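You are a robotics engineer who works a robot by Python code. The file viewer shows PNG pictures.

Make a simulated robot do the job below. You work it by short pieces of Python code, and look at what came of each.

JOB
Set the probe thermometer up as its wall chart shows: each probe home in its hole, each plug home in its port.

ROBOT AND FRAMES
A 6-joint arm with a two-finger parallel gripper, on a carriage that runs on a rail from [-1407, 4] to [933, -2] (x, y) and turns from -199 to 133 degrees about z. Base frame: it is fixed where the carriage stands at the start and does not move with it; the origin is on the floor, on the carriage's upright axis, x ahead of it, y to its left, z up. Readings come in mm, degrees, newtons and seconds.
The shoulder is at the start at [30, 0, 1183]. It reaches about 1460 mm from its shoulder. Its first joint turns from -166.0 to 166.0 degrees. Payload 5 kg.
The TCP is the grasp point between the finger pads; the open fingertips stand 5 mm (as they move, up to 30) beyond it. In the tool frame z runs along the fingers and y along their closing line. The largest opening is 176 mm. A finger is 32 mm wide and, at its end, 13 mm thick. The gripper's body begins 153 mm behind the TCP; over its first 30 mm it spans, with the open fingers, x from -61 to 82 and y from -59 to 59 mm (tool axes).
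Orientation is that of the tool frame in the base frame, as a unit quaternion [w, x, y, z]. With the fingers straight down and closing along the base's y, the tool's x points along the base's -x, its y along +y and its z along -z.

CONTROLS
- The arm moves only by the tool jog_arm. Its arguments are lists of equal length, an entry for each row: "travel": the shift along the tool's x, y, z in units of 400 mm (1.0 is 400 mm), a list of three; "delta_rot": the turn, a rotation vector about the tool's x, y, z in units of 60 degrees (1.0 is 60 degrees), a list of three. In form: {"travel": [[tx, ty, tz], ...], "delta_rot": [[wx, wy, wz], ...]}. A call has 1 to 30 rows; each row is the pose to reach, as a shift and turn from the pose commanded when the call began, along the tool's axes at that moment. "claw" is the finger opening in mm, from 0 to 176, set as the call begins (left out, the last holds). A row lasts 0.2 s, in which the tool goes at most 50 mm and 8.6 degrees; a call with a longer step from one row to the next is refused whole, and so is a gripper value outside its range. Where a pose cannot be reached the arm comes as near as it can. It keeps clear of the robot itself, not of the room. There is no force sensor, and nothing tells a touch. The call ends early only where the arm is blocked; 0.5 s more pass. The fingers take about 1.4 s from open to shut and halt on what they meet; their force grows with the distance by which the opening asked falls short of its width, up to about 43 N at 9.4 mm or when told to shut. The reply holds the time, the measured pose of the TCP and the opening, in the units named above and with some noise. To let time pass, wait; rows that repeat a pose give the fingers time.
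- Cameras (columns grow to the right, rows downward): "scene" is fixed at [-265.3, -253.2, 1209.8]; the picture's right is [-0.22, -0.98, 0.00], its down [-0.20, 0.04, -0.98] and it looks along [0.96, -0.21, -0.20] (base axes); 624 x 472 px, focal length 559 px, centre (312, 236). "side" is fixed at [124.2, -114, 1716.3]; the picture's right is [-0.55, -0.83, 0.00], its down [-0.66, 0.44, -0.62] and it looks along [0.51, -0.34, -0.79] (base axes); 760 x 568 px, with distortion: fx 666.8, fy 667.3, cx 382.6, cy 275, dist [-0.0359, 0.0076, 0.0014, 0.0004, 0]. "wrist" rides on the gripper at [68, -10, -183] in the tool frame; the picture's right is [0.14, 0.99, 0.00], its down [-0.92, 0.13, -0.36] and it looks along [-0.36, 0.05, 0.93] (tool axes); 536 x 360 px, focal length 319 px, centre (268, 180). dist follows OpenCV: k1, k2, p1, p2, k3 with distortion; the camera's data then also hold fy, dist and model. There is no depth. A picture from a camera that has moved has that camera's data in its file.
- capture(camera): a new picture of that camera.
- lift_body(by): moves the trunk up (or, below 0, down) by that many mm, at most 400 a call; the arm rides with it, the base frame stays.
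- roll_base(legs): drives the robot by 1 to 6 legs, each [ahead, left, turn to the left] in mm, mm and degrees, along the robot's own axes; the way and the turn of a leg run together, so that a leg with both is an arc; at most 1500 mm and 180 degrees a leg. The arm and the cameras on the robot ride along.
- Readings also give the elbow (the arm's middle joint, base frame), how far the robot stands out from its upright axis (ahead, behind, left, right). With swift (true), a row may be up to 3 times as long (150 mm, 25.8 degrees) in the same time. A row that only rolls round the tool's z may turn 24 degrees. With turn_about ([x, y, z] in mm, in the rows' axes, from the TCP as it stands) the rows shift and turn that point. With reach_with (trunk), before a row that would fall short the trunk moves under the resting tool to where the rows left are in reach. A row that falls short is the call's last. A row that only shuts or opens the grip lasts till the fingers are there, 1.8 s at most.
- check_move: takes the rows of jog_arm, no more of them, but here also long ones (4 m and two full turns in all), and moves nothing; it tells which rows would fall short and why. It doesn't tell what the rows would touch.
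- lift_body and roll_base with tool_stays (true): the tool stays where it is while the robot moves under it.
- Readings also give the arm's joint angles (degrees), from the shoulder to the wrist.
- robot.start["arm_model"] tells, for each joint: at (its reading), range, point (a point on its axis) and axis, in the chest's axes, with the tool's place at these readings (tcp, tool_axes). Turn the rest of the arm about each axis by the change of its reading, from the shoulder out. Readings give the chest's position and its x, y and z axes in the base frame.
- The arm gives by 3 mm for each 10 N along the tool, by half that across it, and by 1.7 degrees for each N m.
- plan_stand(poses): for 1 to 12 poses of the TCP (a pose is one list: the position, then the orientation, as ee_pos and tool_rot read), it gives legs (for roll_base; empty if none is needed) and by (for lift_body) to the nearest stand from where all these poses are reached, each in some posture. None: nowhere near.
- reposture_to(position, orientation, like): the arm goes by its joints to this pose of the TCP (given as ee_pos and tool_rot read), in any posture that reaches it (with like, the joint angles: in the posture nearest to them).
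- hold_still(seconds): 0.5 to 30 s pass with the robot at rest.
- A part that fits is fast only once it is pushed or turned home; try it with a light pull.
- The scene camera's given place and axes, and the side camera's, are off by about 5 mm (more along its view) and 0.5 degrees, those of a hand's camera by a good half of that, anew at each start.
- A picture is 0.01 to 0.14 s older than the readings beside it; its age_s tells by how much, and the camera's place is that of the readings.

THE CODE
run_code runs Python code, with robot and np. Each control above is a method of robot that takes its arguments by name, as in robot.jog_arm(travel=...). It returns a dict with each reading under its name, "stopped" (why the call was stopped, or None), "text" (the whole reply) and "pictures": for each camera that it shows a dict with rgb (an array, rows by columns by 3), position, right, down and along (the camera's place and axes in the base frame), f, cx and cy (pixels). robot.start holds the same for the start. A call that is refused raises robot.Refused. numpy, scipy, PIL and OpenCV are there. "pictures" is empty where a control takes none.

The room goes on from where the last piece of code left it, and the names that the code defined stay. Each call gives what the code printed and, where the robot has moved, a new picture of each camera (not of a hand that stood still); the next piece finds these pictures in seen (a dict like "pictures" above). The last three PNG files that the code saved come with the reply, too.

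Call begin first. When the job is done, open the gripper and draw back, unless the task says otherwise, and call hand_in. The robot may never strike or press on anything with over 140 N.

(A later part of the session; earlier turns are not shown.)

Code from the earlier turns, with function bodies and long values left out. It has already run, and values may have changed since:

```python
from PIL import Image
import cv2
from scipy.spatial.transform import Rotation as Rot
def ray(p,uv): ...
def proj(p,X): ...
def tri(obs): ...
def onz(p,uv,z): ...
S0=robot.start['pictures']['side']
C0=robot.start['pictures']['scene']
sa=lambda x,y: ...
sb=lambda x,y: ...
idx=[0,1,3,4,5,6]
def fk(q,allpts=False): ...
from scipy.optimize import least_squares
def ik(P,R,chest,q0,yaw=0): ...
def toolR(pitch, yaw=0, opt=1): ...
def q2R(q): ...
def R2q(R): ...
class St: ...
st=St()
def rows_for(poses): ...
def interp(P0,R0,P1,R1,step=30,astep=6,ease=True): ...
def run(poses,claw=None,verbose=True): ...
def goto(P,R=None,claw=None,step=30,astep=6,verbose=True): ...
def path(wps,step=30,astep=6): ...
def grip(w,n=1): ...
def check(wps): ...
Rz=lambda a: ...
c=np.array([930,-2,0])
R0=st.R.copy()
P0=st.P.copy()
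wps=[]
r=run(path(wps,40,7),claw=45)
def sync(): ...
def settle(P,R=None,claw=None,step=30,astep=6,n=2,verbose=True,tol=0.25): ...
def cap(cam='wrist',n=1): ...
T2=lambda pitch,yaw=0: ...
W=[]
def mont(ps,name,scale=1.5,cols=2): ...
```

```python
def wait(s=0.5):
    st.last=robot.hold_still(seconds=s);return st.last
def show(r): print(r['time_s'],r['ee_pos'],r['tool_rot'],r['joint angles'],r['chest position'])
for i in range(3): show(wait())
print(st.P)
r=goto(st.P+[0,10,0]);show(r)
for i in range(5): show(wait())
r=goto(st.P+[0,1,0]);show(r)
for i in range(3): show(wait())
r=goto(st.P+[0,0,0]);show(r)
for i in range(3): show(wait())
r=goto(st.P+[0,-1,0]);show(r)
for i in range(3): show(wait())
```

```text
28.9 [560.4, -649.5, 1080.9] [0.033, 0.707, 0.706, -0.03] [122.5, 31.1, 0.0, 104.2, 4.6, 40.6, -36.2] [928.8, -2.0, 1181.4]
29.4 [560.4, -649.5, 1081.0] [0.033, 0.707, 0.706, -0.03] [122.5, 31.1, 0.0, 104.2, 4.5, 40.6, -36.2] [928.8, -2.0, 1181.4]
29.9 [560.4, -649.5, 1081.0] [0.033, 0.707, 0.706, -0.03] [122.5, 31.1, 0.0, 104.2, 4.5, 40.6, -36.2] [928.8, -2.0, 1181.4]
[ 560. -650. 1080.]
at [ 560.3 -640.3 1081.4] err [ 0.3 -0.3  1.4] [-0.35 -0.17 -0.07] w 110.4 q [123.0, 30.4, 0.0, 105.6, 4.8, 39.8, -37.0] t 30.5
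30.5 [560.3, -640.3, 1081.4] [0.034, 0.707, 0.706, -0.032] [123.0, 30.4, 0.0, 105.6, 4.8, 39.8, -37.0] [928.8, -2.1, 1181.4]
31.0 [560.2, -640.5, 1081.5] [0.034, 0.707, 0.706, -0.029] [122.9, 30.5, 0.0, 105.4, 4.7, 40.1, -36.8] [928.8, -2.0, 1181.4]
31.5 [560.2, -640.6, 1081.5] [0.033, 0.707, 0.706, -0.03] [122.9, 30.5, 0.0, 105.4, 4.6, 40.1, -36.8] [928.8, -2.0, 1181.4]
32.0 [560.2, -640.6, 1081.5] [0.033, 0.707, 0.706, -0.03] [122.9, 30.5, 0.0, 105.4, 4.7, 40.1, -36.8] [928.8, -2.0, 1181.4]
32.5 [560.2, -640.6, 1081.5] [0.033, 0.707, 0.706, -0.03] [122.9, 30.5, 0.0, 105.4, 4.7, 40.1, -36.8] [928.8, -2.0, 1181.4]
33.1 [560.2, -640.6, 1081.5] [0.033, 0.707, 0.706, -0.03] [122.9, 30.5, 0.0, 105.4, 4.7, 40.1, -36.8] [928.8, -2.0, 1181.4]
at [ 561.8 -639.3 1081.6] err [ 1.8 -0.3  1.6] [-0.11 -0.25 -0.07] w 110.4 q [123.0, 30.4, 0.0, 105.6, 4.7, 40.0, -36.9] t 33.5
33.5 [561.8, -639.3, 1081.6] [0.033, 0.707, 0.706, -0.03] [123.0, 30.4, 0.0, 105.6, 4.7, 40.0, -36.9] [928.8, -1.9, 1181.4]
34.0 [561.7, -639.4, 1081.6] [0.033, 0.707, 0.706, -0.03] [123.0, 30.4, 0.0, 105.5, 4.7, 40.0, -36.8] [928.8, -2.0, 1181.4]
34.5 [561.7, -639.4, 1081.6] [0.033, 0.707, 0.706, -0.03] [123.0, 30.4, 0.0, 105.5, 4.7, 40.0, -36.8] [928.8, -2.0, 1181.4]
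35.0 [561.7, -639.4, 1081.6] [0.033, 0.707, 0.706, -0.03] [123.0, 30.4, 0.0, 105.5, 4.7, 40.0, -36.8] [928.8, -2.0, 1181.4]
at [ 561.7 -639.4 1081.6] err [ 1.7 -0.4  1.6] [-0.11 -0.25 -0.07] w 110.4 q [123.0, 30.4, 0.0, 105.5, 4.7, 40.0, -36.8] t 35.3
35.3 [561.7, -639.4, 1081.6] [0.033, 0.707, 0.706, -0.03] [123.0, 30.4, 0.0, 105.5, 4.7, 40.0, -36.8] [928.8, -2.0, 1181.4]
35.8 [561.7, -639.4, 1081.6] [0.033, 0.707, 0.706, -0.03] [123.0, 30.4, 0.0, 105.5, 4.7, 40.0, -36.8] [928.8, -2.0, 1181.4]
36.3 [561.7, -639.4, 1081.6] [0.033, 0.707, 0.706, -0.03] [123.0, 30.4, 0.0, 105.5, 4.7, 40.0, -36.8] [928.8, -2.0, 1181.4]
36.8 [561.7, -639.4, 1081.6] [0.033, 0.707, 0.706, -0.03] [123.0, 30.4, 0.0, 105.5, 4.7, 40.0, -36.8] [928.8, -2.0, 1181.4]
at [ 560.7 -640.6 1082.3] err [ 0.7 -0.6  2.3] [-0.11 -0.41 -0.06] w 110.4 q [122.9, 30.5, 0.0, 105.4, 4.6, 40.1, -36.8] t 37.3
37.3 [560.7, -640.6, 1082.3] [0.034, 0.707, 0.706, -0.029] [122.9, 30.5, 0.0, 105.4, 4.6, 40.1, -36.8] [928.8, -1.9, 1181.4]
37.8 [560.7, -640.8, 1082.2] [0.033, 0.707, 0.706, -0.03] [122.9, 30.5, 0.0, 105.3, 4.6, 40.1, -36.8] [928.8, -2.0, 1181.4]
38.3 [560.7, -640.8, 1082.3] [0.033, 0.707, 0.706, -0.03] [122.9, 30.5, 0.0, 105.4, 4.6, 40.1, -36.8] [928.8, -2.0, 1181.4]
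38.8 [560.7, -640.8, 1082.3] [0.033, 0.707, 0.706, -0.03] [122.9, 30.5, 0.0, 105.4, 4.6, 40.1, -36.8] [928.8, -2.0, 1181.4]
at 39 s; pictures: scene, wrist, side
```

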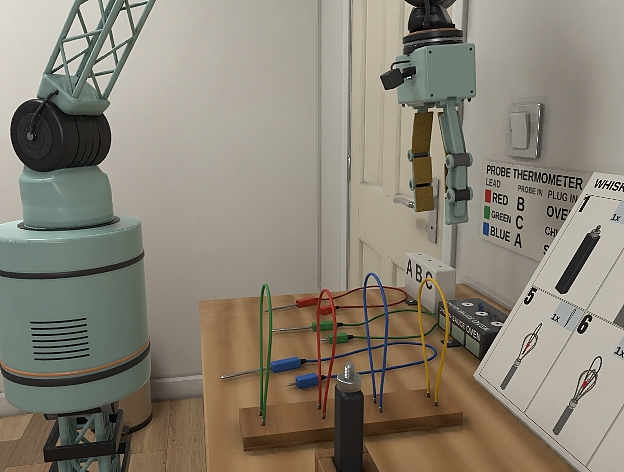

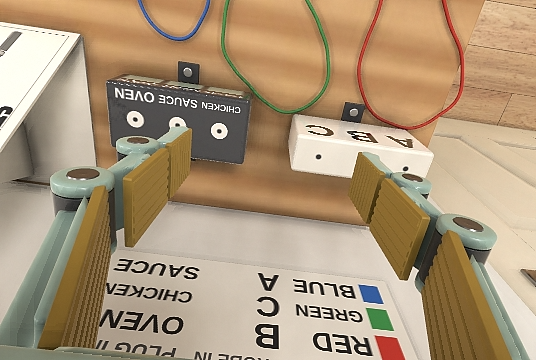

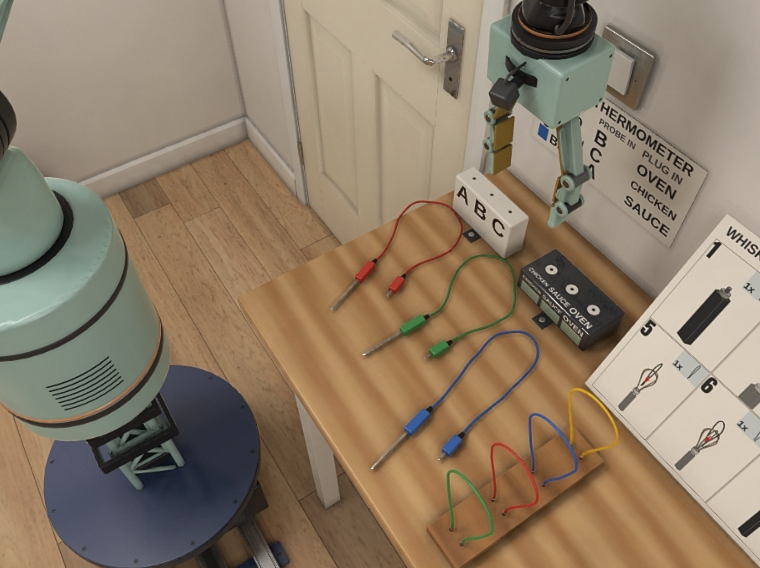

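```python
def err():
    r=st.last
    return np.array(r['ee_pos'])-st.P, np.degrees(Rot.from_matrix(q2R(r['tool_rot'])@st.R.T).as_rotvec())
goto((560,-600,1080),verbose=False);wait();print(*err())
for d in [0.05,0.05,0.1,0.1,0.2,0.2,0.3,0.3,0.5,0.5,0.8,0.8,1,1,1,2,2,-2,-2,5,5,-5,-5]:
    goto(st.P+[0,0,d],verbose=False);wait();print(d,*err())
```

```text
[0.5 0.3 1.5] [-0.02 -0.17 -0.07]
0.05 [0.5  0.2  1.35] [-0.02 -0.17 -0.07]
0.05 [0.5 0.2 1.3] [-0.02 -0.17 -0.07]
0.1 [0.5 0.2 1.2] [-0.02 -0.17 -0.07]
0.1 [0.5 0.2 1.1] [-0.02 -0.17 -0.07]
0.2 [0.5 0.2 1. ] [-0.02 -0.17 -0.07]
0.2 [-1.9 -0.3  0.9] [-0.02 -0.17 -0.07]
0.3 [-1.9 -0.3  0.7] [-0.02 -0.17 -0.07]
0.3 [-1.9 -0.3  0.4] [-0.02 -0.17 -0.07]
0.5 [-0.1 -1.3  1. ] [-0.02 -0.17 -0.07]
0.5 [-0.1 -1.4  0.4] [-0.02 -0.17 -0.07]
0.8 [-0.6 -1.4  0.5] [-0.02 -0.17 -0.07]
0.8 [-0.7 -0.7  0.4] [-0.02 -0.17 -0.07]
1 [ 0.3 -1.   0.4] [-0.02 -0.17 -0.07]
1 [-0.4 -0.9  0.9] [-0.02 -0.17 -0.07]
1 [ 1.1 -0.4  0.9] [-0.02 -0.17 -0.07]
2 [ 1.5 -0.5  0.8] [-0.02 -0.17 -0.07]
2 [ 1.1 -0.7  0.7] [-0.02 -0.17 -0.07]
-2 [ 1.2 -1.8  0.3] [-0.02 -0.17 -0.07]
-2 [ 0.  -0.7  0.8] [-0.02 -0.17 -0.07]
5 [1.1 0.2 0.1] [-0.11 -0.24  0.09]
5 [ 1.   0.3 -0.6] [-0.11 -0.24  0.09]
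-5 [-0.2 -1.5  0.3] [-0.11 -0.24  0.09]
-5 [ 0.6 -1.4  0.8] [-0.11 -0.24  0.09]
at 62 s; pictures: scene, wrist, side
```

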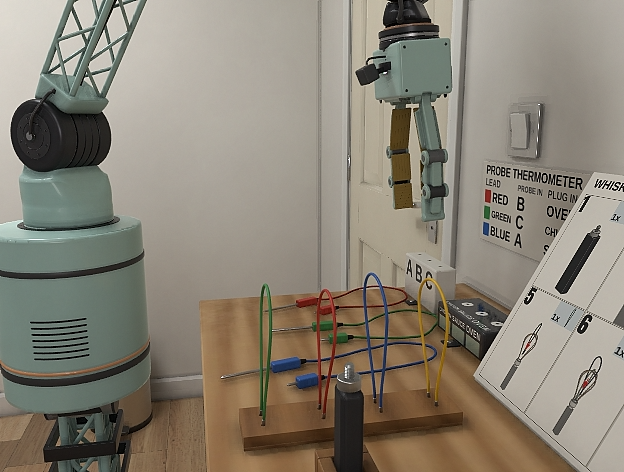

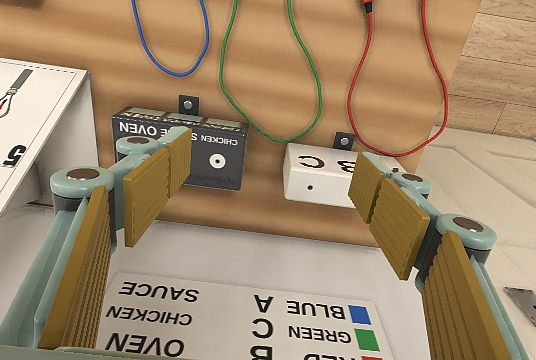

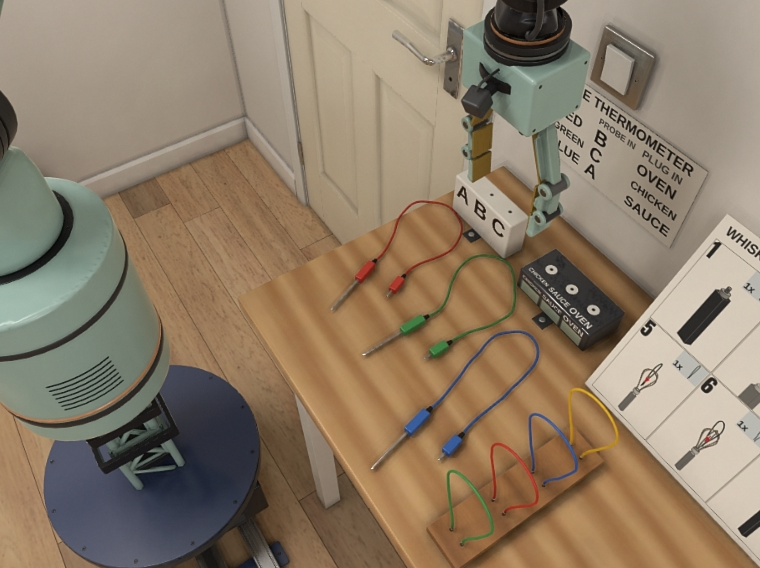

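```python
CH=np.array([928.8,-2.0,1181.4]); HEAD=-0.39
def curq(): 
    j=st.last['joint angles'];return np.array([j[i] for i in idx])
def fkw(q):
    p,r=fk(q);return Rz(HEAD)@p+np.array(st.last['chest position']),Rz(HEAD)@r
def ikw(P,R,q0): return ik(P,R,np.array(st.last['chest position']),q0,HEAD)
def cross(P1,R1,q1guess,n=24,via=None,off=np.zeros(3)):
    # wrist joints linear, the point 'off' (tool frame) on a straight (or via) line
    q0,e0=ikw(st.P,st.R,curq());q1,e1=ikw(P1,R1,np.array(q1guess,float))
    a=st.P+st.R@off;b=np.array(P1,float)+R1@off
    out=[];q=q0.copy();qs=[]
    for k in range(1,n+1):
        t=k/n;w=q0[3:]+(q1[3:]-q0[3:])*t
        Pt=a+(b-a)*t if via is None else (1-t)**2*a+2*t*(1-t)*(2*np.array(via)-(a+b)/2)+t*t*b
        def f(x):
            p,r=fkw(np.r_[x,w]);return p+r@off-Pt
        x=least_squares(f,q[:3],method='lm').x;q=np.r_[x,w];qs.append(q);out.append(fkw(q))
    return out,np.array(qs)
def view(P,R,claw=None,**k):
    goto(P,R,claw,verbose=False,**k);wait();W.append(cap('wrist',3));print(len(W)-1,st.last['ee_pos'],st.last['joint angles'])
view((640,-670,1060),T2(0,0),claw=140)
view((480,-680,1040),T2(10,0))
view((560,-600,1080),T2(0,-50))
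view((600,-600,1080),T2(0,50))
goto((560,-560,1100),T2(0),verbose=False)
ps,qs=cross((560,-600,1060),T2(62),[139,47,135,-48,-70,0])
print(qs[::3]);print(qs[-1])
check(ps)
```

```text
4 [642.2, -671.0, 1061.0] [115.2, 32.3, 0.0, 104.7, 0.5, 42.7, -26.2]
5 [480.7, -681.1, 1040.2] [127.3, 36.9, 0.0, 99.3, 10.8, 36.4, -46.3]
6 [561.9, -602.9, 1079.7] [123.4, 29.9, 0.0, 106.7, 0.6, 43.3, 15.5]
7 [599.5, -600.4, 1080.7] [120.9, 28.5, 0.0, 109.4, 0.7, 42.2, -81.8]
[[124.41  25.42 112.34  -2.29  39.2  -33.92]
 [122.92  23.13 118.85  -9.15  26.37 -28.92]
 [122.86  21.77 124.85 -16.01  13.53 -23.92]
 [124.26  21.44 130.05 -22.88   0.7  -18.92]
 [126.99  22.22 134.23 -29.74 -12.13 -13.92]
 [130.74  24.2  137.28 -36.6  -24.97  -8.92]
 [135.09  27.46 139.13 -43.47 -37.8   -3.92]
 [139.56  32.07 139.72 -50.33 -50.63   1.08]]
[142.34  35.89 139.35 -54.91 -59.19   4.41]
every row is in reach
at 75 s; pictures: scene, wrist, side
```

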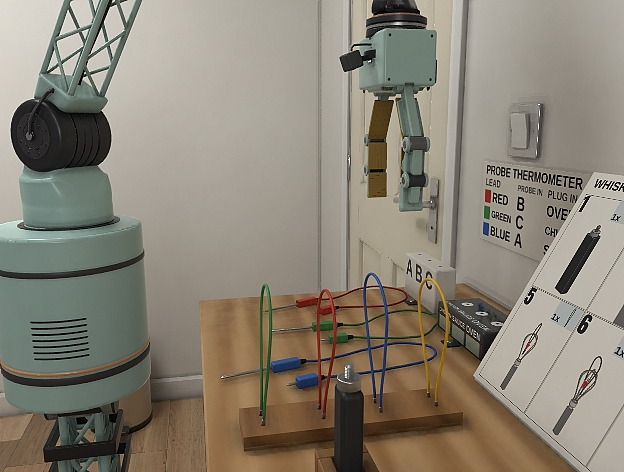

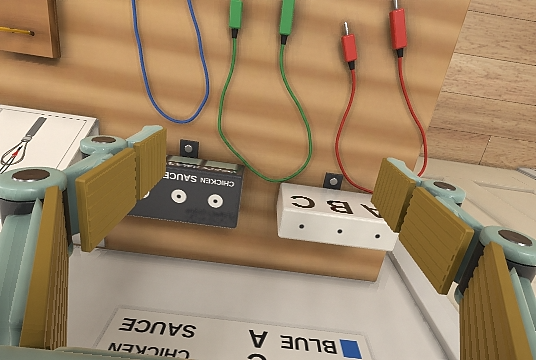

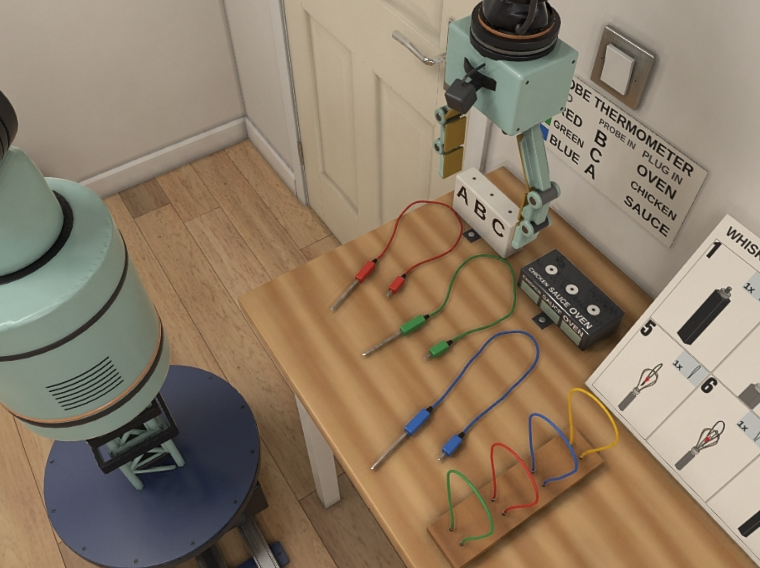

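```python
r=run(ps)
wait();W.append(cap('wrist',3));print(st.last['joint angles'])
```

```text
at [ 560.3 -600.1 1061.2] err [ 0.3 -0.1  1.2] [-0.16  0.1  -0.15] w 139.8 q [142.2, 36.0, 0.0, 139.4, -54.6, -59.3, 4.2] t 80.6
[142.3, 36.1, 0.0, 139.3, -54.7, -59.4, 4.2]
at 81 s; pictures: scene, wrist, side
```

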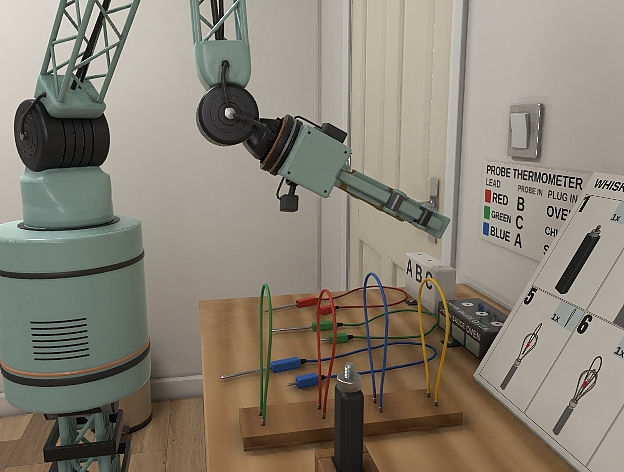

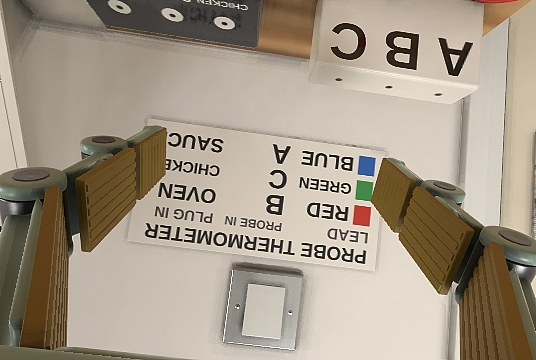

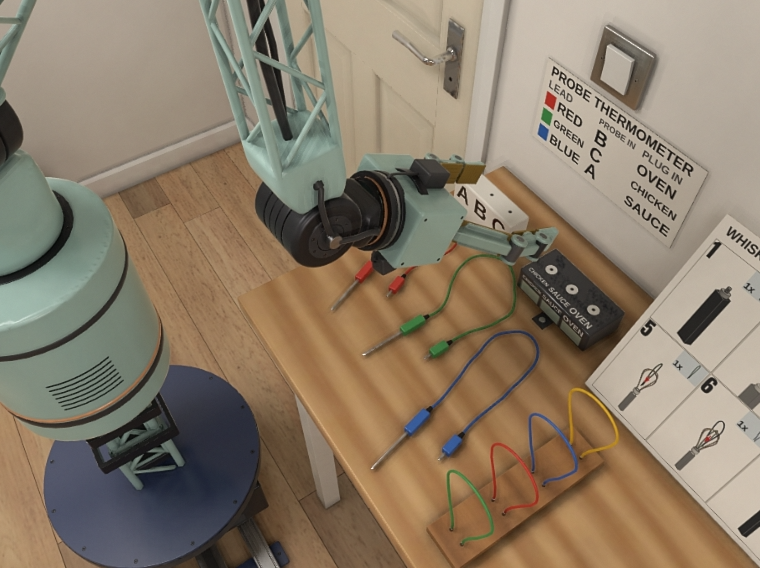

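```python
FS={};FC={}
def view3(P,R,claw=None,**k):
    view(P,R,claw,**k);FS[len(W)-1]=cap('side',3);FC[len(W)-1]=cap('scene',3)
view3((660,-655,1045),T2(65),claw=14)
view3((620,-655,1010),T2(65))
goto((500,-655,1010),T2(65),verbose=False)
view3((500,-655,975),T2(65))
view3((450,-655,1010),T2(65))
view3((470,-665,1000),T2(45))
view3((560,-655,1040),T2(45))
mont(W[4:8]+W[9:15],'a.png',1.0,3)
```

```text
9 [659.0, -655.2, 1045.9] [130.4, 39.4, 0.0, 144.1, -40.2, -67.9, -2.3]
10 [621.0, -654.8, 1010.1] [133.9, 43.7, 0.0, 140.9, -43.4, -68.6, -3.2]
11 [501.9, -655.9, 975.0] [142.2, 48.2, 0.0, 129.4, -54.0, -63.9, 2.3]
12 [450.9, -655.8, 1008.9] [145.1, 45.6, 0.0, 124.4, -60.3, -60.0, 9.7]
13 [469.5, -666.2, 999.4] [138.4, 39.0, 0.0, 120.6, -70.1, -34.8, 27.6]
14 [559.9, -654.3, 1040.4] [133.4, 32.4, 0.0, 129.3, -61.6, -34.1, 23.1]
at 92 s; pictures: scene, wrist, side, a.png
```

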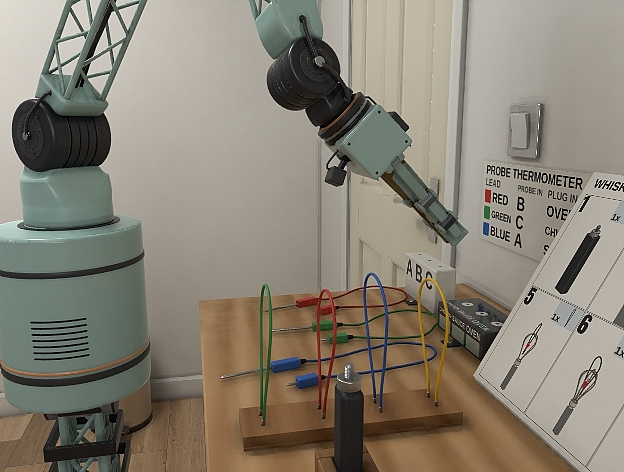

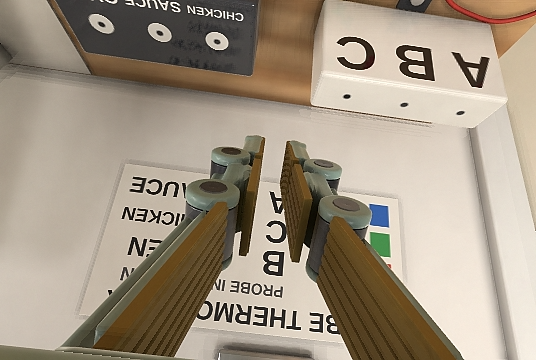

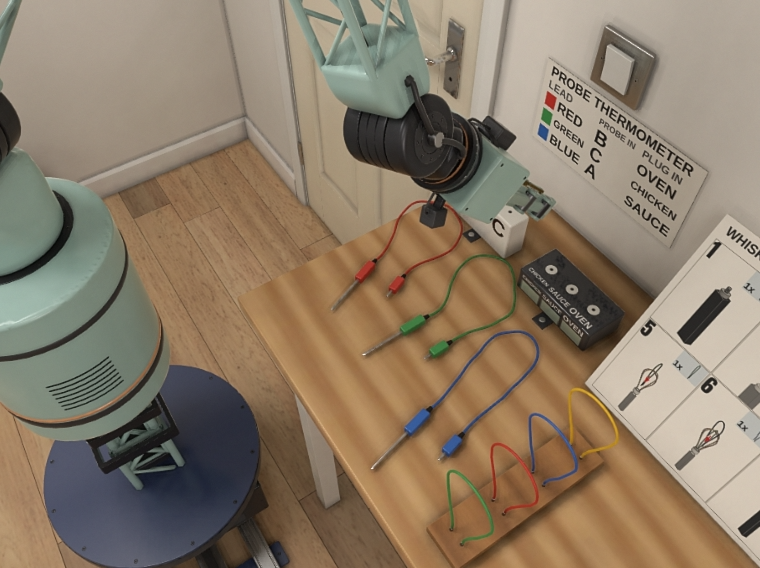

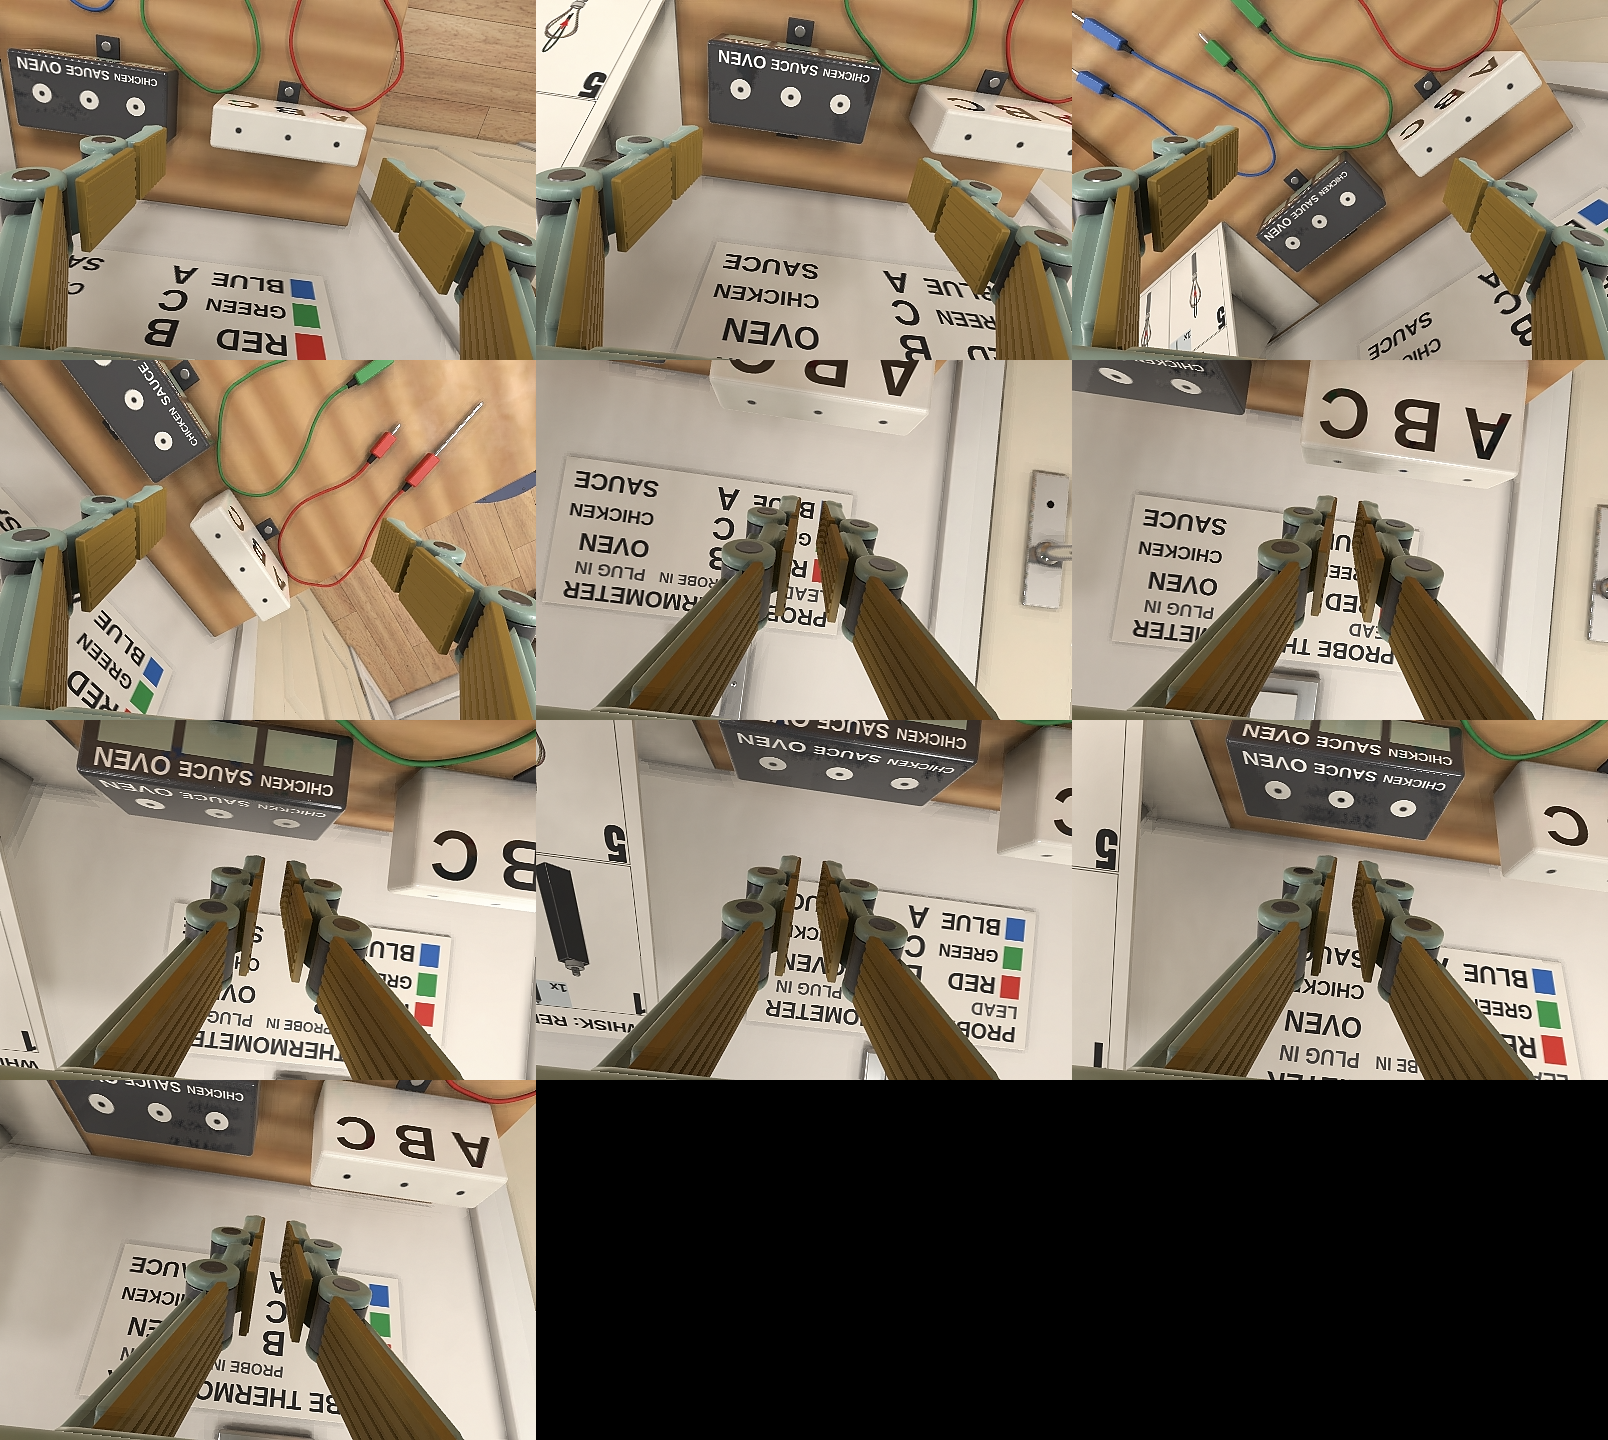

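```python
from scipy import ndimage as ndi
F0={'A':[703.6,-679.3,957.7],'B':[659.3,-679.2,957.1],'C':[614,-679.1,957.5],'chick':[509.2,-678.8,922.2],'sauce':[463.9,-678.4,922.6],'oven':[418.9,-678.2,922.9],'screw':[660.6,-647.4,880.1],'screw2':[464.8,-629.2,881.2]}
def gray(p): return (p['f32'] if 'f32' in p else p['rgb'].astype(np.float32)).mean(2)
def darkspot(p,uv,rad=9,r2=4.5,bright=False):
    g=gray(p);H,Wd=g.shape
    if bright: g=255-g
    u,v=uv
    if not(6<u<Wd-6 and 6<v<H-6): return None
    resp=ndi.grey_closing(g,size=(9,9))-g
    ring=ndi.grey_closing(g,size=(9,9))
    sc=ndi.gaussian_filter(resp,1.0)
    yy,xx=np.mgrid[:H,:Wd]
    m=(xx-u)**2+(yy-v)**2<rad**2
    k=np.argmax(np.where(m,sc,-1));v0,u0=divmod(k,Wd)
    for it in range(3):
        m=(xx-u0)**2+(yy-v0)**2<r2**2
        w=np.where(m,np.clip(resp-0.25*resp[m].max(),0,None),0)
        u0,v0=(w*xx).sum()/w.sum(),(w*yy).sum()/w.sum()
    return np.array([u0,v0]),sc.flat[k]
tiles=[];OBS=[]
for i,p in enumerate(W):
    row=[]
    for k,X in F0.items():
        uv=proj(p,X);d=darkspot(p,uv,rad=7,bright=k.startswith('screw'),r2=5.5 if k.startswith('screw') else 4.5)
        t=np.zeros((96,96,3),np.uint8)
        if d is not None:
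            c=d[0];M=np.array([[4,0,47.5-4*c[0]],[0,4,47.5-4*c[1]]])
            t=cv2.warpAffine(p['rgb'],M,(96,96),flags=cv2.INTER_CUBIC);t[47:49,47:49]=(255,0,0)
            cv2.putText(t,f'{i} {d[1]:.0f}',(2,10),0,0.35,(0,255,255));OBS.append((i,k,c,d[1]))
        row.append(t)
    tiles.append(np.vstack(row))
Image.fromarray(np.hstack(tiles)).save('a.png')
```

```text
at 92 s; pictures: a.png
```

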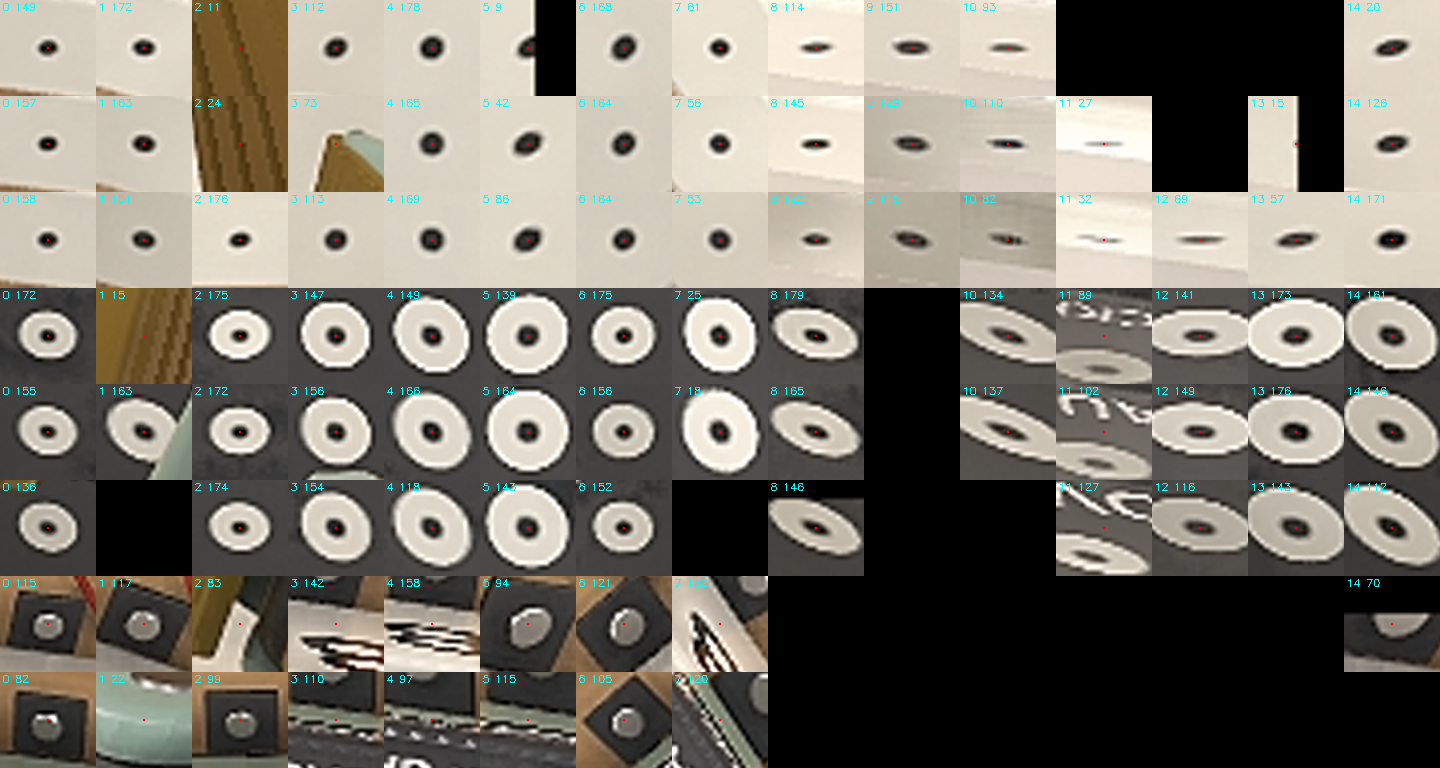

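```python
bad={(2,'A'),(2,'B'),(5,'A'),(3,'B'),(13,'B'),(1,'chick'),(11,'chick'),(11,'sauce'),(11,'oven'),(11,'B'),(11,'C')}
names=['A','B','C','chick','sauce','oven']
ob=[(i,k,c) for i,k,c,s in OBS if k in names and (i,k) not in bad]
def colmask(rgb,col):
    a=rgb.astype(float);R_,G,B=a[...,0],a[...,1],a[...,2]
    if col=='r': return (R_>1.9*G)&(R_>1.9*B)&(R_>70)&(G<1.5*B+8)
    if col=='g': return (G>1.25*R_)&(G>1.3*B)&(G>35)
    if col=='b': return (B>1.4*R_)&(B>1.15*G)&(B>45)
def blob(p,uv,col,maxd=15):
    m=colmask(p['rgb'],col);L,n=ndi.label(m)
    best=None
    for j in range(1,n+1):
        yy,xx=np.nonzero(L==j)
        if len(xx)<25: continue
        c=np.array([xx.mean(),yy.mean()])
        if np.linalg.norm(c-uv)<maxd and xx.min()>0 and yy.min()>0 and xx.max()<m.shape[1]-1 and yy.max()<m.shape[0]-1: best=(c,len(xx))
    return best
SQ={}
for col,a,b in[('r',(550,101),(488,196)),('g',(547,117),(487,212)),('b',(543,132),(486,229))]:
    SQ[col]=(blob(S0,a,col)[0],blob(C0,b,col)[0]);F0['sq'+col]=tri([(S0,SQ[col][0]),(C0,SQ[col][1])])[0]
    for i in (3,4,8,11,12,13):
        d=blob(W[i],proj(W[i],F0['sq'+col]),col)
        if d: ob.append((i,'sq'+col,d[0]))
names+=['sqr','sqg','sqb']
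def corr(p,x):
    Rc=np.array([p['right'],p['down'],p['along']]).T
    q=dict(p);q['position']=p['position']+Rc@x[:3]
    R2=Rc@Rot.from_rotvec(np.radians(x[3:6])).as_matrix()
    q['right'],q['down'],q['along']=R2.T
    if len(x)>6: q['f']=p['f']*(1+x[6]/100)
    return q
def res(x):
    cs=[corr(p,x[:6]) for p in W];X=dict(zip(names,x[6:].reshape(-1,3)))
    return np.r_[np.concatenate([(proj(cs[i],X[k])-c)*(0.3 if k.startswith('sq') else 1) for i,k,c in ob]),x[:3]/3*0.2,x[3:6]/0.3*0.2]
x0=np.r_[np.zeros(6),np.concatenate([F0[k] for k in names])]
sol=least_squares(res,x0,loss='soft_l1',f_scale=0.4)
HE=sol.x[:6];FX=dict(zip(names,sol.x[6:].reshape(-1,3)))
print(HE);print(FX)
rr=res(sol.x)[:-6].reshape(-1,2);print('rms',rr.std(0))
for i in range(len(W)): print(i,np.mean([r for r,o in zip(rr,ob) if o[0]==i],0),np.std([r for r,o in zip(rr,ob) if o[0]==i],0))
cov=np.linalg.inv(sol.jac.T@sol.jac)*rr.var();print(np.sqrt(np.diag(cov))[:12])
```

```text
[-0.82 -1.19  1.09 -0.4  -0.44 -0.28]
{'A': array([ 701.51, -671.74,  960.12]), 'B': array([ 656.6 , -672.01,  959.9 ]), 'C': array([ 611.56, -671.65,  960.14]), 'chick': array([ 506.78, -671.6 ,  925.22]), 'sauce': array([ 461.81, -671.62,  925.36]), 'oven': array([ 416.83, -671.82,  925.21]), 'sqr': array([ 689.42, -799.96, 1069.72]), 'sqg': array([ 689.26, -800.64, 1038.65]), 'sqb': array([ 689.12, -800.49, 1007.08])}
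rms [0.78 0.57]
0 [0.04 0.39] [0.17 0.09]
1 [ 0.38 -0.99] [0.37 0.1 ]
2 [0.33 0.6 ] [0.07 0.08]
3 [-0.06  0.44] [0.09 0.16]
4 [ 0.65 -0.93] [0.38 0.44]
5 [ 0.41 -0.05] [0.07 0.15]
6 [-1.36 -0.01] [0.16 0.1 ]
7 [-0.93 -0.28] [0.11 0.12]
8 [-0.67 -0.5 ] [0.47 0.35]
9 [0.85 0.04] [0.09 0.04]
10 [0.47 0.28] [0.33 0.13]
11 [0.07 0.16] [0.01 0.09]
12 [ 0.76 -0.44] [0.48 0.26]
13 [-0.41  0.14] [0.19 0.1 ]
14 [-1.49  0.86] [0.13 0.09]
[0.91 0.93 0.5  0.16 0.14 0.09 0.68 1.12 0.76 0.52 0.85 0.59]
at 92 s; pictures: none, as the robot has not moved
```

```python
log=[]
for d in [0,1,-1,1,-1,1,-1,1,1,1,-1,-1,-1]:
    goto(st.P+[0,0,d],verbose=False);wait();p=cap('wrist',1);pc=corr(p,HE)
    uv=np.array([darkspot(p,proj(pc,FX[k]),rad=5)[0] for k in names[:6]])
    pr=np.array([proj(pc,FX[k]) for k in names[:6]])
    log.append((st.P.copy(),np.array(st.last['ee_pos']),uv.mean(0),pr.mean(0)))
    print(st.P,np.array(st.last['ee_pos'])-st.P,'img',uv.mean(0),'pred',pr.mean(0),p['position']-p['tcp'],st.last['joint angles'])
```

```text
[ 560. -655. 1040.] [-0.1  0.7  0.4] img [281.17  68.49] pred [279.72  69.43] [ -7.8 176.8  80.5] [133.4, 32.4, 0.0, 129.2, -61.7, -34.1, 23.1]
[ 560. -655. 1041.] [1.  1.5 0.6] img [280.08  67.15] pred [280.12  67.73] [ -8.7 175.5  80.5] [133.4, 32.3, 0.0, 129.3, -61.7, -34.0, 23.2]
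[ 560. -655. 1040.] [-0.3 -1.3  1.1] img [280.49  67.33] pred [280.45  64.58] [ -7.4 175.7  81.1] [133.3, 32.4, 0.0, 129.2, -61.6, -34.1, 23.1]
[ 560. -655. 1041.] [ 0.9 -2.2  0.5] img [280.56  66.35] pred [280.57  66.73] [ -8.9 178.7  80.6] [133.3, 32.4, 0.0, 129.2, -61.7, -34.0, 23.3]
[ 560. -655. 1040.] [ 1.4 -1.   1.2] img [280.07  68.26] pred [280.19  66.99] [ -9.5 177.5  80.6] [133.4, 32.4, 0.0, 129.3, -61.5, -34.1, 23.0]
[ 560. -655. 1041.] [ 1.4  0.  -0.2] img [280.56  66.44] pred [279.39  66.05] [ -8.5 176.4  82.2] [133.3, 32.4, 0.0, 129.2, -61.7, -34.0, 23.3]
[ 560. -655. 1040.] [ 0.1 -1.1  1.7] img [281.7   67.88] pred [280.09  68.01] [ -7.9 176.8  79.3] [133.4, 32.5, 0.0, 129.1, -61.7, -34.1, 23.2]
[ 560. -655. 1041.] [ 0.1 -1.7  0. ] img [280.52  66.51] pred [281.11  66.5 ] [ -8.5 177.6  81.2] [133.3, 32.4, 0.0, 129.2, -61.7, -34.0, 23.2]
[ 560. -655. 1042.] [ 0.  -0.7  0.6] img [280.7   65.53] pred [281.56  66.01] [ -8.8 176.5  79.9] [133.3, 32.3, 0.0, 129.2, -61.8, -34.0, 23.4]
[ 560. -655. 1043.] [-0.9 -1.5  1.1] img [280.86  64.57] pred [280.64  64.04] [ -6.9 177.4  79.9] [133.3, 32.2, 0.0, 129.2, -62.0, -33.9, 23.6]
[ 560. -655. 1042.] [ 0.6 -0.3  0.5] img [280.33  66.5 ] pred [280.38  67.1 ] [ -8.9 177.4  80.1] [133.4, 32.2, 0.0, 129.3, -61.8, -34.0, 23.3]
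[ 560. -655. 1041.] [ 1.7 -0.3  0.8] img [280.2  67.5] pred [279.87  68.03] [ -9.  177.3  80.3] [133.4, 32.3, 0.0, 129.3, -61.7, -34.1, 23.1]
[ 560. -655. 1040.] [ 1.1 -1.1  0.7] img [280.1   68.56] pred [280.39  67.84] [ -9.1 177.6  80.8] [133.4, 32.4, 0.0, 129.3, -61.5, -34.1, 23.0]
at 104 s; pictures: scene, wrist, side
```

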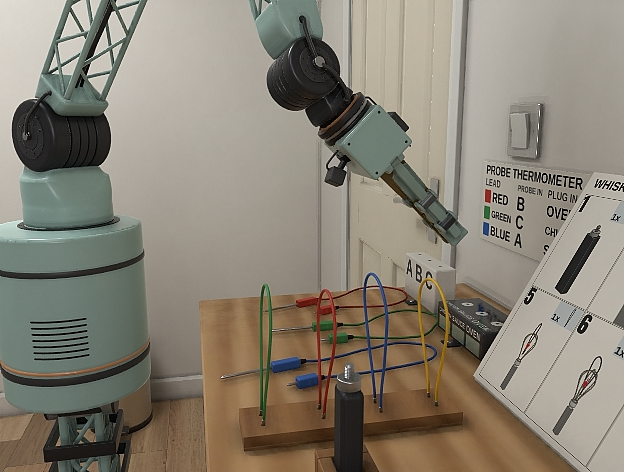

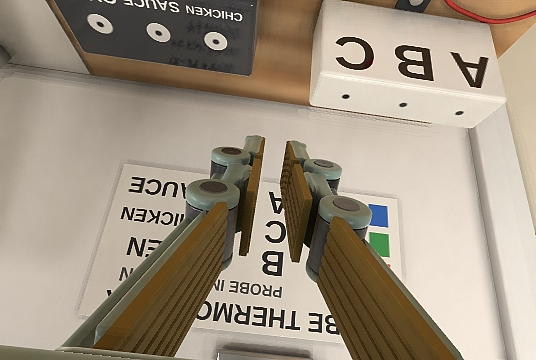

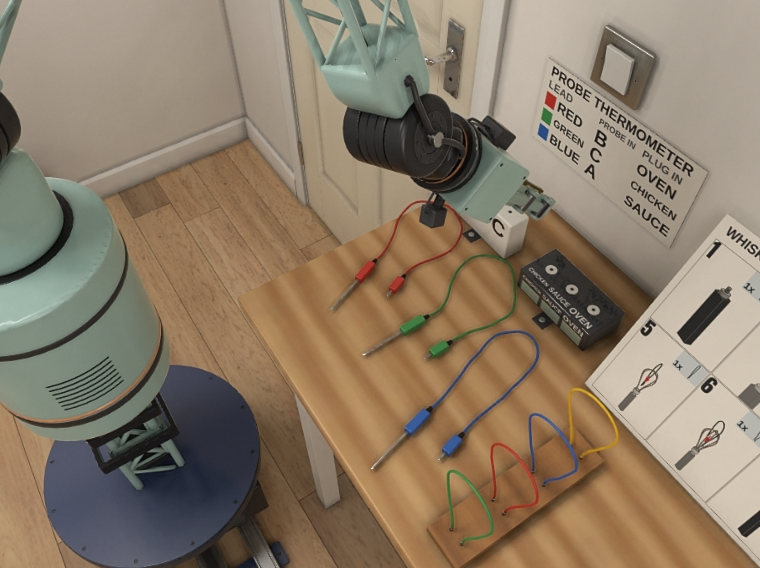

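```python
cmds={4:((640,-670,1060),T2(0)),5:((480,-680,1040),T2(10)),6:((560,-600,1080),T2(0,-50)),7:((600,-600,1080),T2(0,50)),8:((560,-600,1060),T2(62)),
9:((660,-655,1045),T2(65)),10:((620,-655,1010),T2(65)),11:((500,-655,975),T2(65)),12:((450,-655,1010),T2(65)),13:((470,-665,1000),T2(45)),14:((560,-655,1040),T2(45)),3:((560,-650,1080),T2(5))}
for i,(P,R) in cmds.items(): W[i]['cP']=np.array(P,float);W[i]['cR']=R
def camR(p):
    M=np.array([p['right'],p['down'],p['along']]).T;U,_,Vt=np.linalg.svd(M);return U@Vt
RV=lambda v:Rot.from_rotvec(np.radians(v)).as_matrix()
lg=lambda R:np.degrees(Rot.from_matrix(R).as_rotvec())
tN=np.mean([p['R'].T@(p['position']-p['tcp']) for p in W],0)
RN=Rot.from_matrix([p['R'].T@camR(p) for p in W]).mean().as_matrix()
print(tN,RN)
def mkcam(P,R,he,base=None):
    q=dict(base or {'f':319.3,'cx':268.,'cy':180.})
    q['position']=P+R@(tN+he[:3]);q['right'],q['down'],q['along']=(R@RN@RV(he[3:6])).T;return q
# fixed-camera observations
SA=cap('side',1)
fobs=[]
for nm,p0,cv,sel in(('side',S0,sa,0),('scene',C0,sb,1)):
    for k,uv in {'A':((617,154),(1100,122)),'B':((687,219),(1147,152)),'C':((761,287),(1200,182)),'chick':((926,518),(1337,372)),'sauce':((1008,597),(1408,418)),'oven':((1094,679),(1486,469))}.items():
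        u=np.array(cv(*uv[sel]))
        if nm=='side' or k in 'ABC': c=darkspot(p0,u,rad=2,r2=2.6)[0]
        else: c=u
        fobs.append((nm,k,c,0.2 if (nm=='side' or k in 'ABC') else 0.4))
    for col in 'rgb': fobs.append((nm,'sq'+col,SQ[col][sel],0.4))
print(fobs)
N=len(W);C_=np.array([560,-650,1000.])
def unpack(x): return x[:6],x[6:12],x[12:18],x[18:24],x[24:24+6*N].reshape(N,6),dict(zip(names,x[24+6*N:].reshape(-1,3)))
def res(x):
    he,co,xs,xc,V,X=unpack(x);out=[];cs=[]
    for p,v in zip(W,V):
        P=p['tcp']+v[:3];R=RV(v[3:])@p['R'];cs.append(mkcam(P,R,he))
        out+=[v[:3]/0.75,v[3:]/0.18,(P+R@tN-p['position'])/0.75,lg(R@RN@camR(p).T)/0.18]
        if 'cP' in p:
            E=RV(co[3:]);out+=[(P-(C_+E@(p['cP']-C_)+co[:3]))/0.5,lg(R@(E@p['cR']).T)/0.1]
    out+=[(proj(cs[i],X[k])-c)/(0.5 if k.startswith('sq') else 0.15) for i,k,c in ob]
    cc={'side':corr(S0,xs),'scene':corr(C0,xc)}
    out+=[(proj(cc[nm],X[k])-c)/s for nm,k,c,s in fobs]
    out+=[he[:3]/2.5,he[3:]/0.3,xs[:3]/[4,4,7],xs[3:]/0.4,xc[:3]/[4,4,7],xc[3:]/0.4]
    return np.concatenate(out)
x0=np.r_[np.zeros(24+6*N),np.concatenate([FX[k] for k in names])]
sol=least_squares(res,x0,loss='soft_l1',f_scale=2)
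HE2,CO,XS,XC,V,FX=unpack(sol.x)
print('he',HE2,'co',CO,'xs',XS,'xc',XC);print(FX);print(sol.fun.std(),len(sol.fun),len(x0))
sd=np.sqrt(np.diag(np.linalg.inv(sol.jac.T@sol.jac)));print(sd[:24],sd[24+6*N:][:6])
cc={'side':corr(S0,XS),'scene':corr(C0,XC)}
for nm,k,c,s in fobs: print(nm,k,proj(cc[nm],FX[k])-c)
for i,p in enumerate(W):
    p['P_']=p['tcp']+V[i,:3];p['R_']=RV(V[i,3:])@p['R']
    if 'cP' in p: print(i,p['P_']-p['cP'],lg(p['R_']@p['cR'].T))
```

```text
[  66.98   -8.9  -183.07] [[ 0.14 -0.92 -0.36]
 [ 0.99  0.13  0.05]
 [-0.   -0.36  0.93]]
[('side', 'A', array([473.85, 178.1 ]), 0.2), ('side', 'B', array([491.33, 194.41]), 0.2), ('side', 'C', array([509.69, 211.43]), 0.2), ('side', 'chick', array([551.06, 269.07]), 0.2), ('side', 'sauce', array([571.58, 288.72]), 0.2), ('side', 'oven', array([592.98, 309.27]), 0.2), ('side', 'sqr', array([550.08, 100.1 ]), 0.4), ('side', 'sqg', array([546.37, 116.1 ]), 0.4), ('side', 'sqb', array([542.72, 131.58]), 0.4), ('scene', 'A', array([419.23, 254.  ]), 0.2), ('scene', 'B', array([429.27, 260.  ]), 0.2), ('scene', 'C', array([439.67, 266.  ]), 0.2), ('scene', 'chick', array([466.9, 303.9]), 0.4), ('scene', 'sauce', array([481.1, 313.1]), 0.4), ('scene', 'oven', array([496.7, 323.3]), 0.4), ('scene', 'sqr', array([487.52, 195.59]), 0.4), ('scene', 'sqg', array([486.5, 212. ]), 0.4), ('scene', 'sqb', array([485.49, 228.41]), 0.4)]
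he [ 0.34 -1.83  0.82 -0.39 -0.32 -0.14] co [ 0.69 -0.88  0.27 -0.27 -0.2   0.17] xs [-1.94  1.66 -5.79  0.06 -0.08  0.27] xc [-0.35 -0.13 -2.18  0.08 -0.43 -0.01]
{'A': array([ 701.12, -671.65,  961.04]), 'B': array([ 656.3 , -671.65,  960.9 ]), 'C': array([ 611.39, -671.53,  960.91]), 'chick': array([ 506.63, -671.28,  925.86]), 'sauce': array([ 461.75, -671.22,  925.82]), 'oven': array([ 416.84, -671.12,  925.77]), 'sqr': array([ 688.72, -799.54, 1070.79]), 'sqg': array([ 688.41, -799.25, 1039.63]), 'sqb': array([ 688.39, -799.16, 1008.07])}
0.5839713276957827 478 141
[0.42 0.49 0.38 0.09 0.06 0.06 0.24 0.23 0.23 0.05 0.04 0.05 3.34 3.26 2.07 0.17 0.18 0.11 2.54 2.54 2.97 0.14 0.13 0.19] [0.49 0.34 0.39 0.47 0.32 0.37]
side A [0.   0.01]
side B [0.06 0.02]
side C [-0.01  0.04]
side chick [-0.03  0.02]
side sauce [-0.04 -0.  ]
side oven [0.   0.01]
side sqr [-0.  -0.2]
side sqg [-0.   -0.08]
side sqb [ 0.03 -0.09]
scene A [0.16 0.15]
scene B [-0.17 -0.17]
scene C [-0.05 -0.07]
scene chick [ 0.07 -0.1 ]
scene sauce [0.06 0.06]
scene oven [0.15 0.24]
scene sqr [0.02 0.15]
scene sqg [-0.03  0.06]
scene sqb [-0.08 -0.05]
3 [ 0.74 -0.31  0.92] [-0.1  -0.23  0.05]
4 [ 1.11 -1.    1.15] [-0.33 -0.17  0.21]
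5 [ 0.92 -0.8  -0.19] [-0.23 -0.16  0.26]
6 [ 1.03 -1.02 -0.31] [-0.29 -0.2   0.27]
7 [-0.17 -0.31  0.46] [-0.21 -0.34  0.06]
8 [ 0.22 -0.64  0.3 ] [-0.22 -0.03  0.  ]
9 [-0.95 -0.24 -0.19] [-0.25 -0.17  0.24]
10 [ 0.8   0.44 -0.04] [-0.28 -0.26  0.31]
11 [ 1.78 -0.9   0.1 ] [-0.33 -0.23  0.32]
12 [ 0.04 -1.24 -0.19] [-0.29 -0.21  0.27]
13 [ 0.61 -2.29  0.09] [-0.32 -0.18 -0.03]
14 [-0.01 -0.38  0.59] [-0.34 -0.16 -0.08]
at 104 s; pictures: none, as the robot has not moved
```

```python
def projN(p,X):
    d=np.asarray(X,float)-p['position']
    z=d@p['along'];x=(d@p['right'])/z;y=(d@p['down'])/z
    if p.get('dist') is not None:
        k1,k2,p1,p2,k3=p['dist'];r2=x*x+y*y;f=1+k1*r2+k2*r2*r2+k3*r2**3
        x,y=x*f+2*p1*x*y+p2*(r2+2*x*x),y*f+p1*(r2+2*y*y)+2*p2*x*y
    return np.stack([p['cx']+p['f']*x,p['cy']+p.get('fy',p['f'])*y],-1)
def rect(p,O,eu,ev,ur,vr,s=6,grid=10,raw=False):
    us=np.arange(ur[0],ur[1],1/s);vs=np.arange(vr[0],vr[1],1/s)
    X=np.array(O,float)+us[None,:,None]*np.array(eu,float)+vs[:,None,None]*np.array(ev,float)
    uv=projN(p,X).astype(np.float32)
    src=p['f32'] if 'f32' in p else p['rgb'].astype(np.float32)
    im=cv2.remap(src,uv[...,0],uv[...,1],cv2.INTER_CUBIC)
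    if raw: return im,us,vs
    im=np.ascontiguousarray(np.clip(im,0,255).astype(np.uint8))
    if grid:
        o=im.copy()
        for u in np.arange(np.ceil(ur[0]/grid)*grid,ur[1],grid):
            x=int(round((u-ur[0])*s));cv2.line(o,(x,0),(x,im.shape[0]),(0,255,255),1)
        for v in np.arange(np.ceil(vr[0]/grid)*grid,vr[1],grid):
            y=int(round((v-vr[0])*s));cv2.line(o,(0,y),(im.shape[1],y),(0,255,255),1)
        im=cv2.addWeighted(im,0.75,o,0.25,0)
        for u in np.arange(np.ceil(ur[0]/grid)*grid,ur[1],grid): cv2.putText(im,f'{u:.0f}',(int((u-ur[0])*s)+2,12),0,0.4,(255,255,0))
        for v in np.arange(np.ceil(vr[0]/grid)*grid,vr[1],grid): cv2.putText(im,f'{v:.0f}',(2,int((v-vr[0])*s)-2),0,0.4,(255,255,0))
    return im
def fix(p,nm): return corr(p,XS if nm=='side' else XC)
def save(ims,name,cols=None):
    cols=cols or len(ims);h=max(i.shape[0] for i in ims);w=max(i.shape[1] for i in ims)
    ims=[np.pad(i,((0,h-i.shape[0]+4),(0,w-i.shape[1]+4),(0,0))) for i in ims]
    while len(ims)%cols: ims.append(ims[0]*0)
    Image.fromarray(np.vstack([np.hstack(ims[i:i+cols]) for i in range(0,len(ims),cols)])).save(name)
ims=[]
for i in (12,13,9):
    p=W[i];P,R=p['P_'],p['R_']
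    ims.append(rect(fix(FC[i],'scene'),P+R@[0,-20,0],R[:,2],R[:,0],(-50,50),(-35,35),s=7))
p=W[14];P,R=p['P_'],p['R_'];wc=mkcam(P,R,HE2,p)
ims.append(rect(wc,P+R@[0,7,0],R[:,2],R[:,0],(-50,50),(-35,35),s=7))
p=W[4];P,R=p['P_'],p['R_'];wc=mkcam(P,R,HE2,p)
ims.append(rect(wc,P+R@[0,70,0],R[:,2],R[:,0],(-50,50),(-35,35),s=7))
p=W[0];P,R=p['P_'],p['R_'];wc=mkcam(P,R,HE2,p)
ims.append(rect(wc,P+R@[0,55.2,0],R[:,2],R[:,0],(-50,50),(-35,35),s=7))
save(ims,'a.png',2)
WC=[mkcam(p['P_'],p['R_'],HE2,p) for p in W]
save([rect(WC[2],(0,0,888),(1,0,0),(0,-1,0),(330,730),(260,690),s=3,grid=20)],'b.png')
```

```text
at 104 s; pictures: a.png, b.png
```

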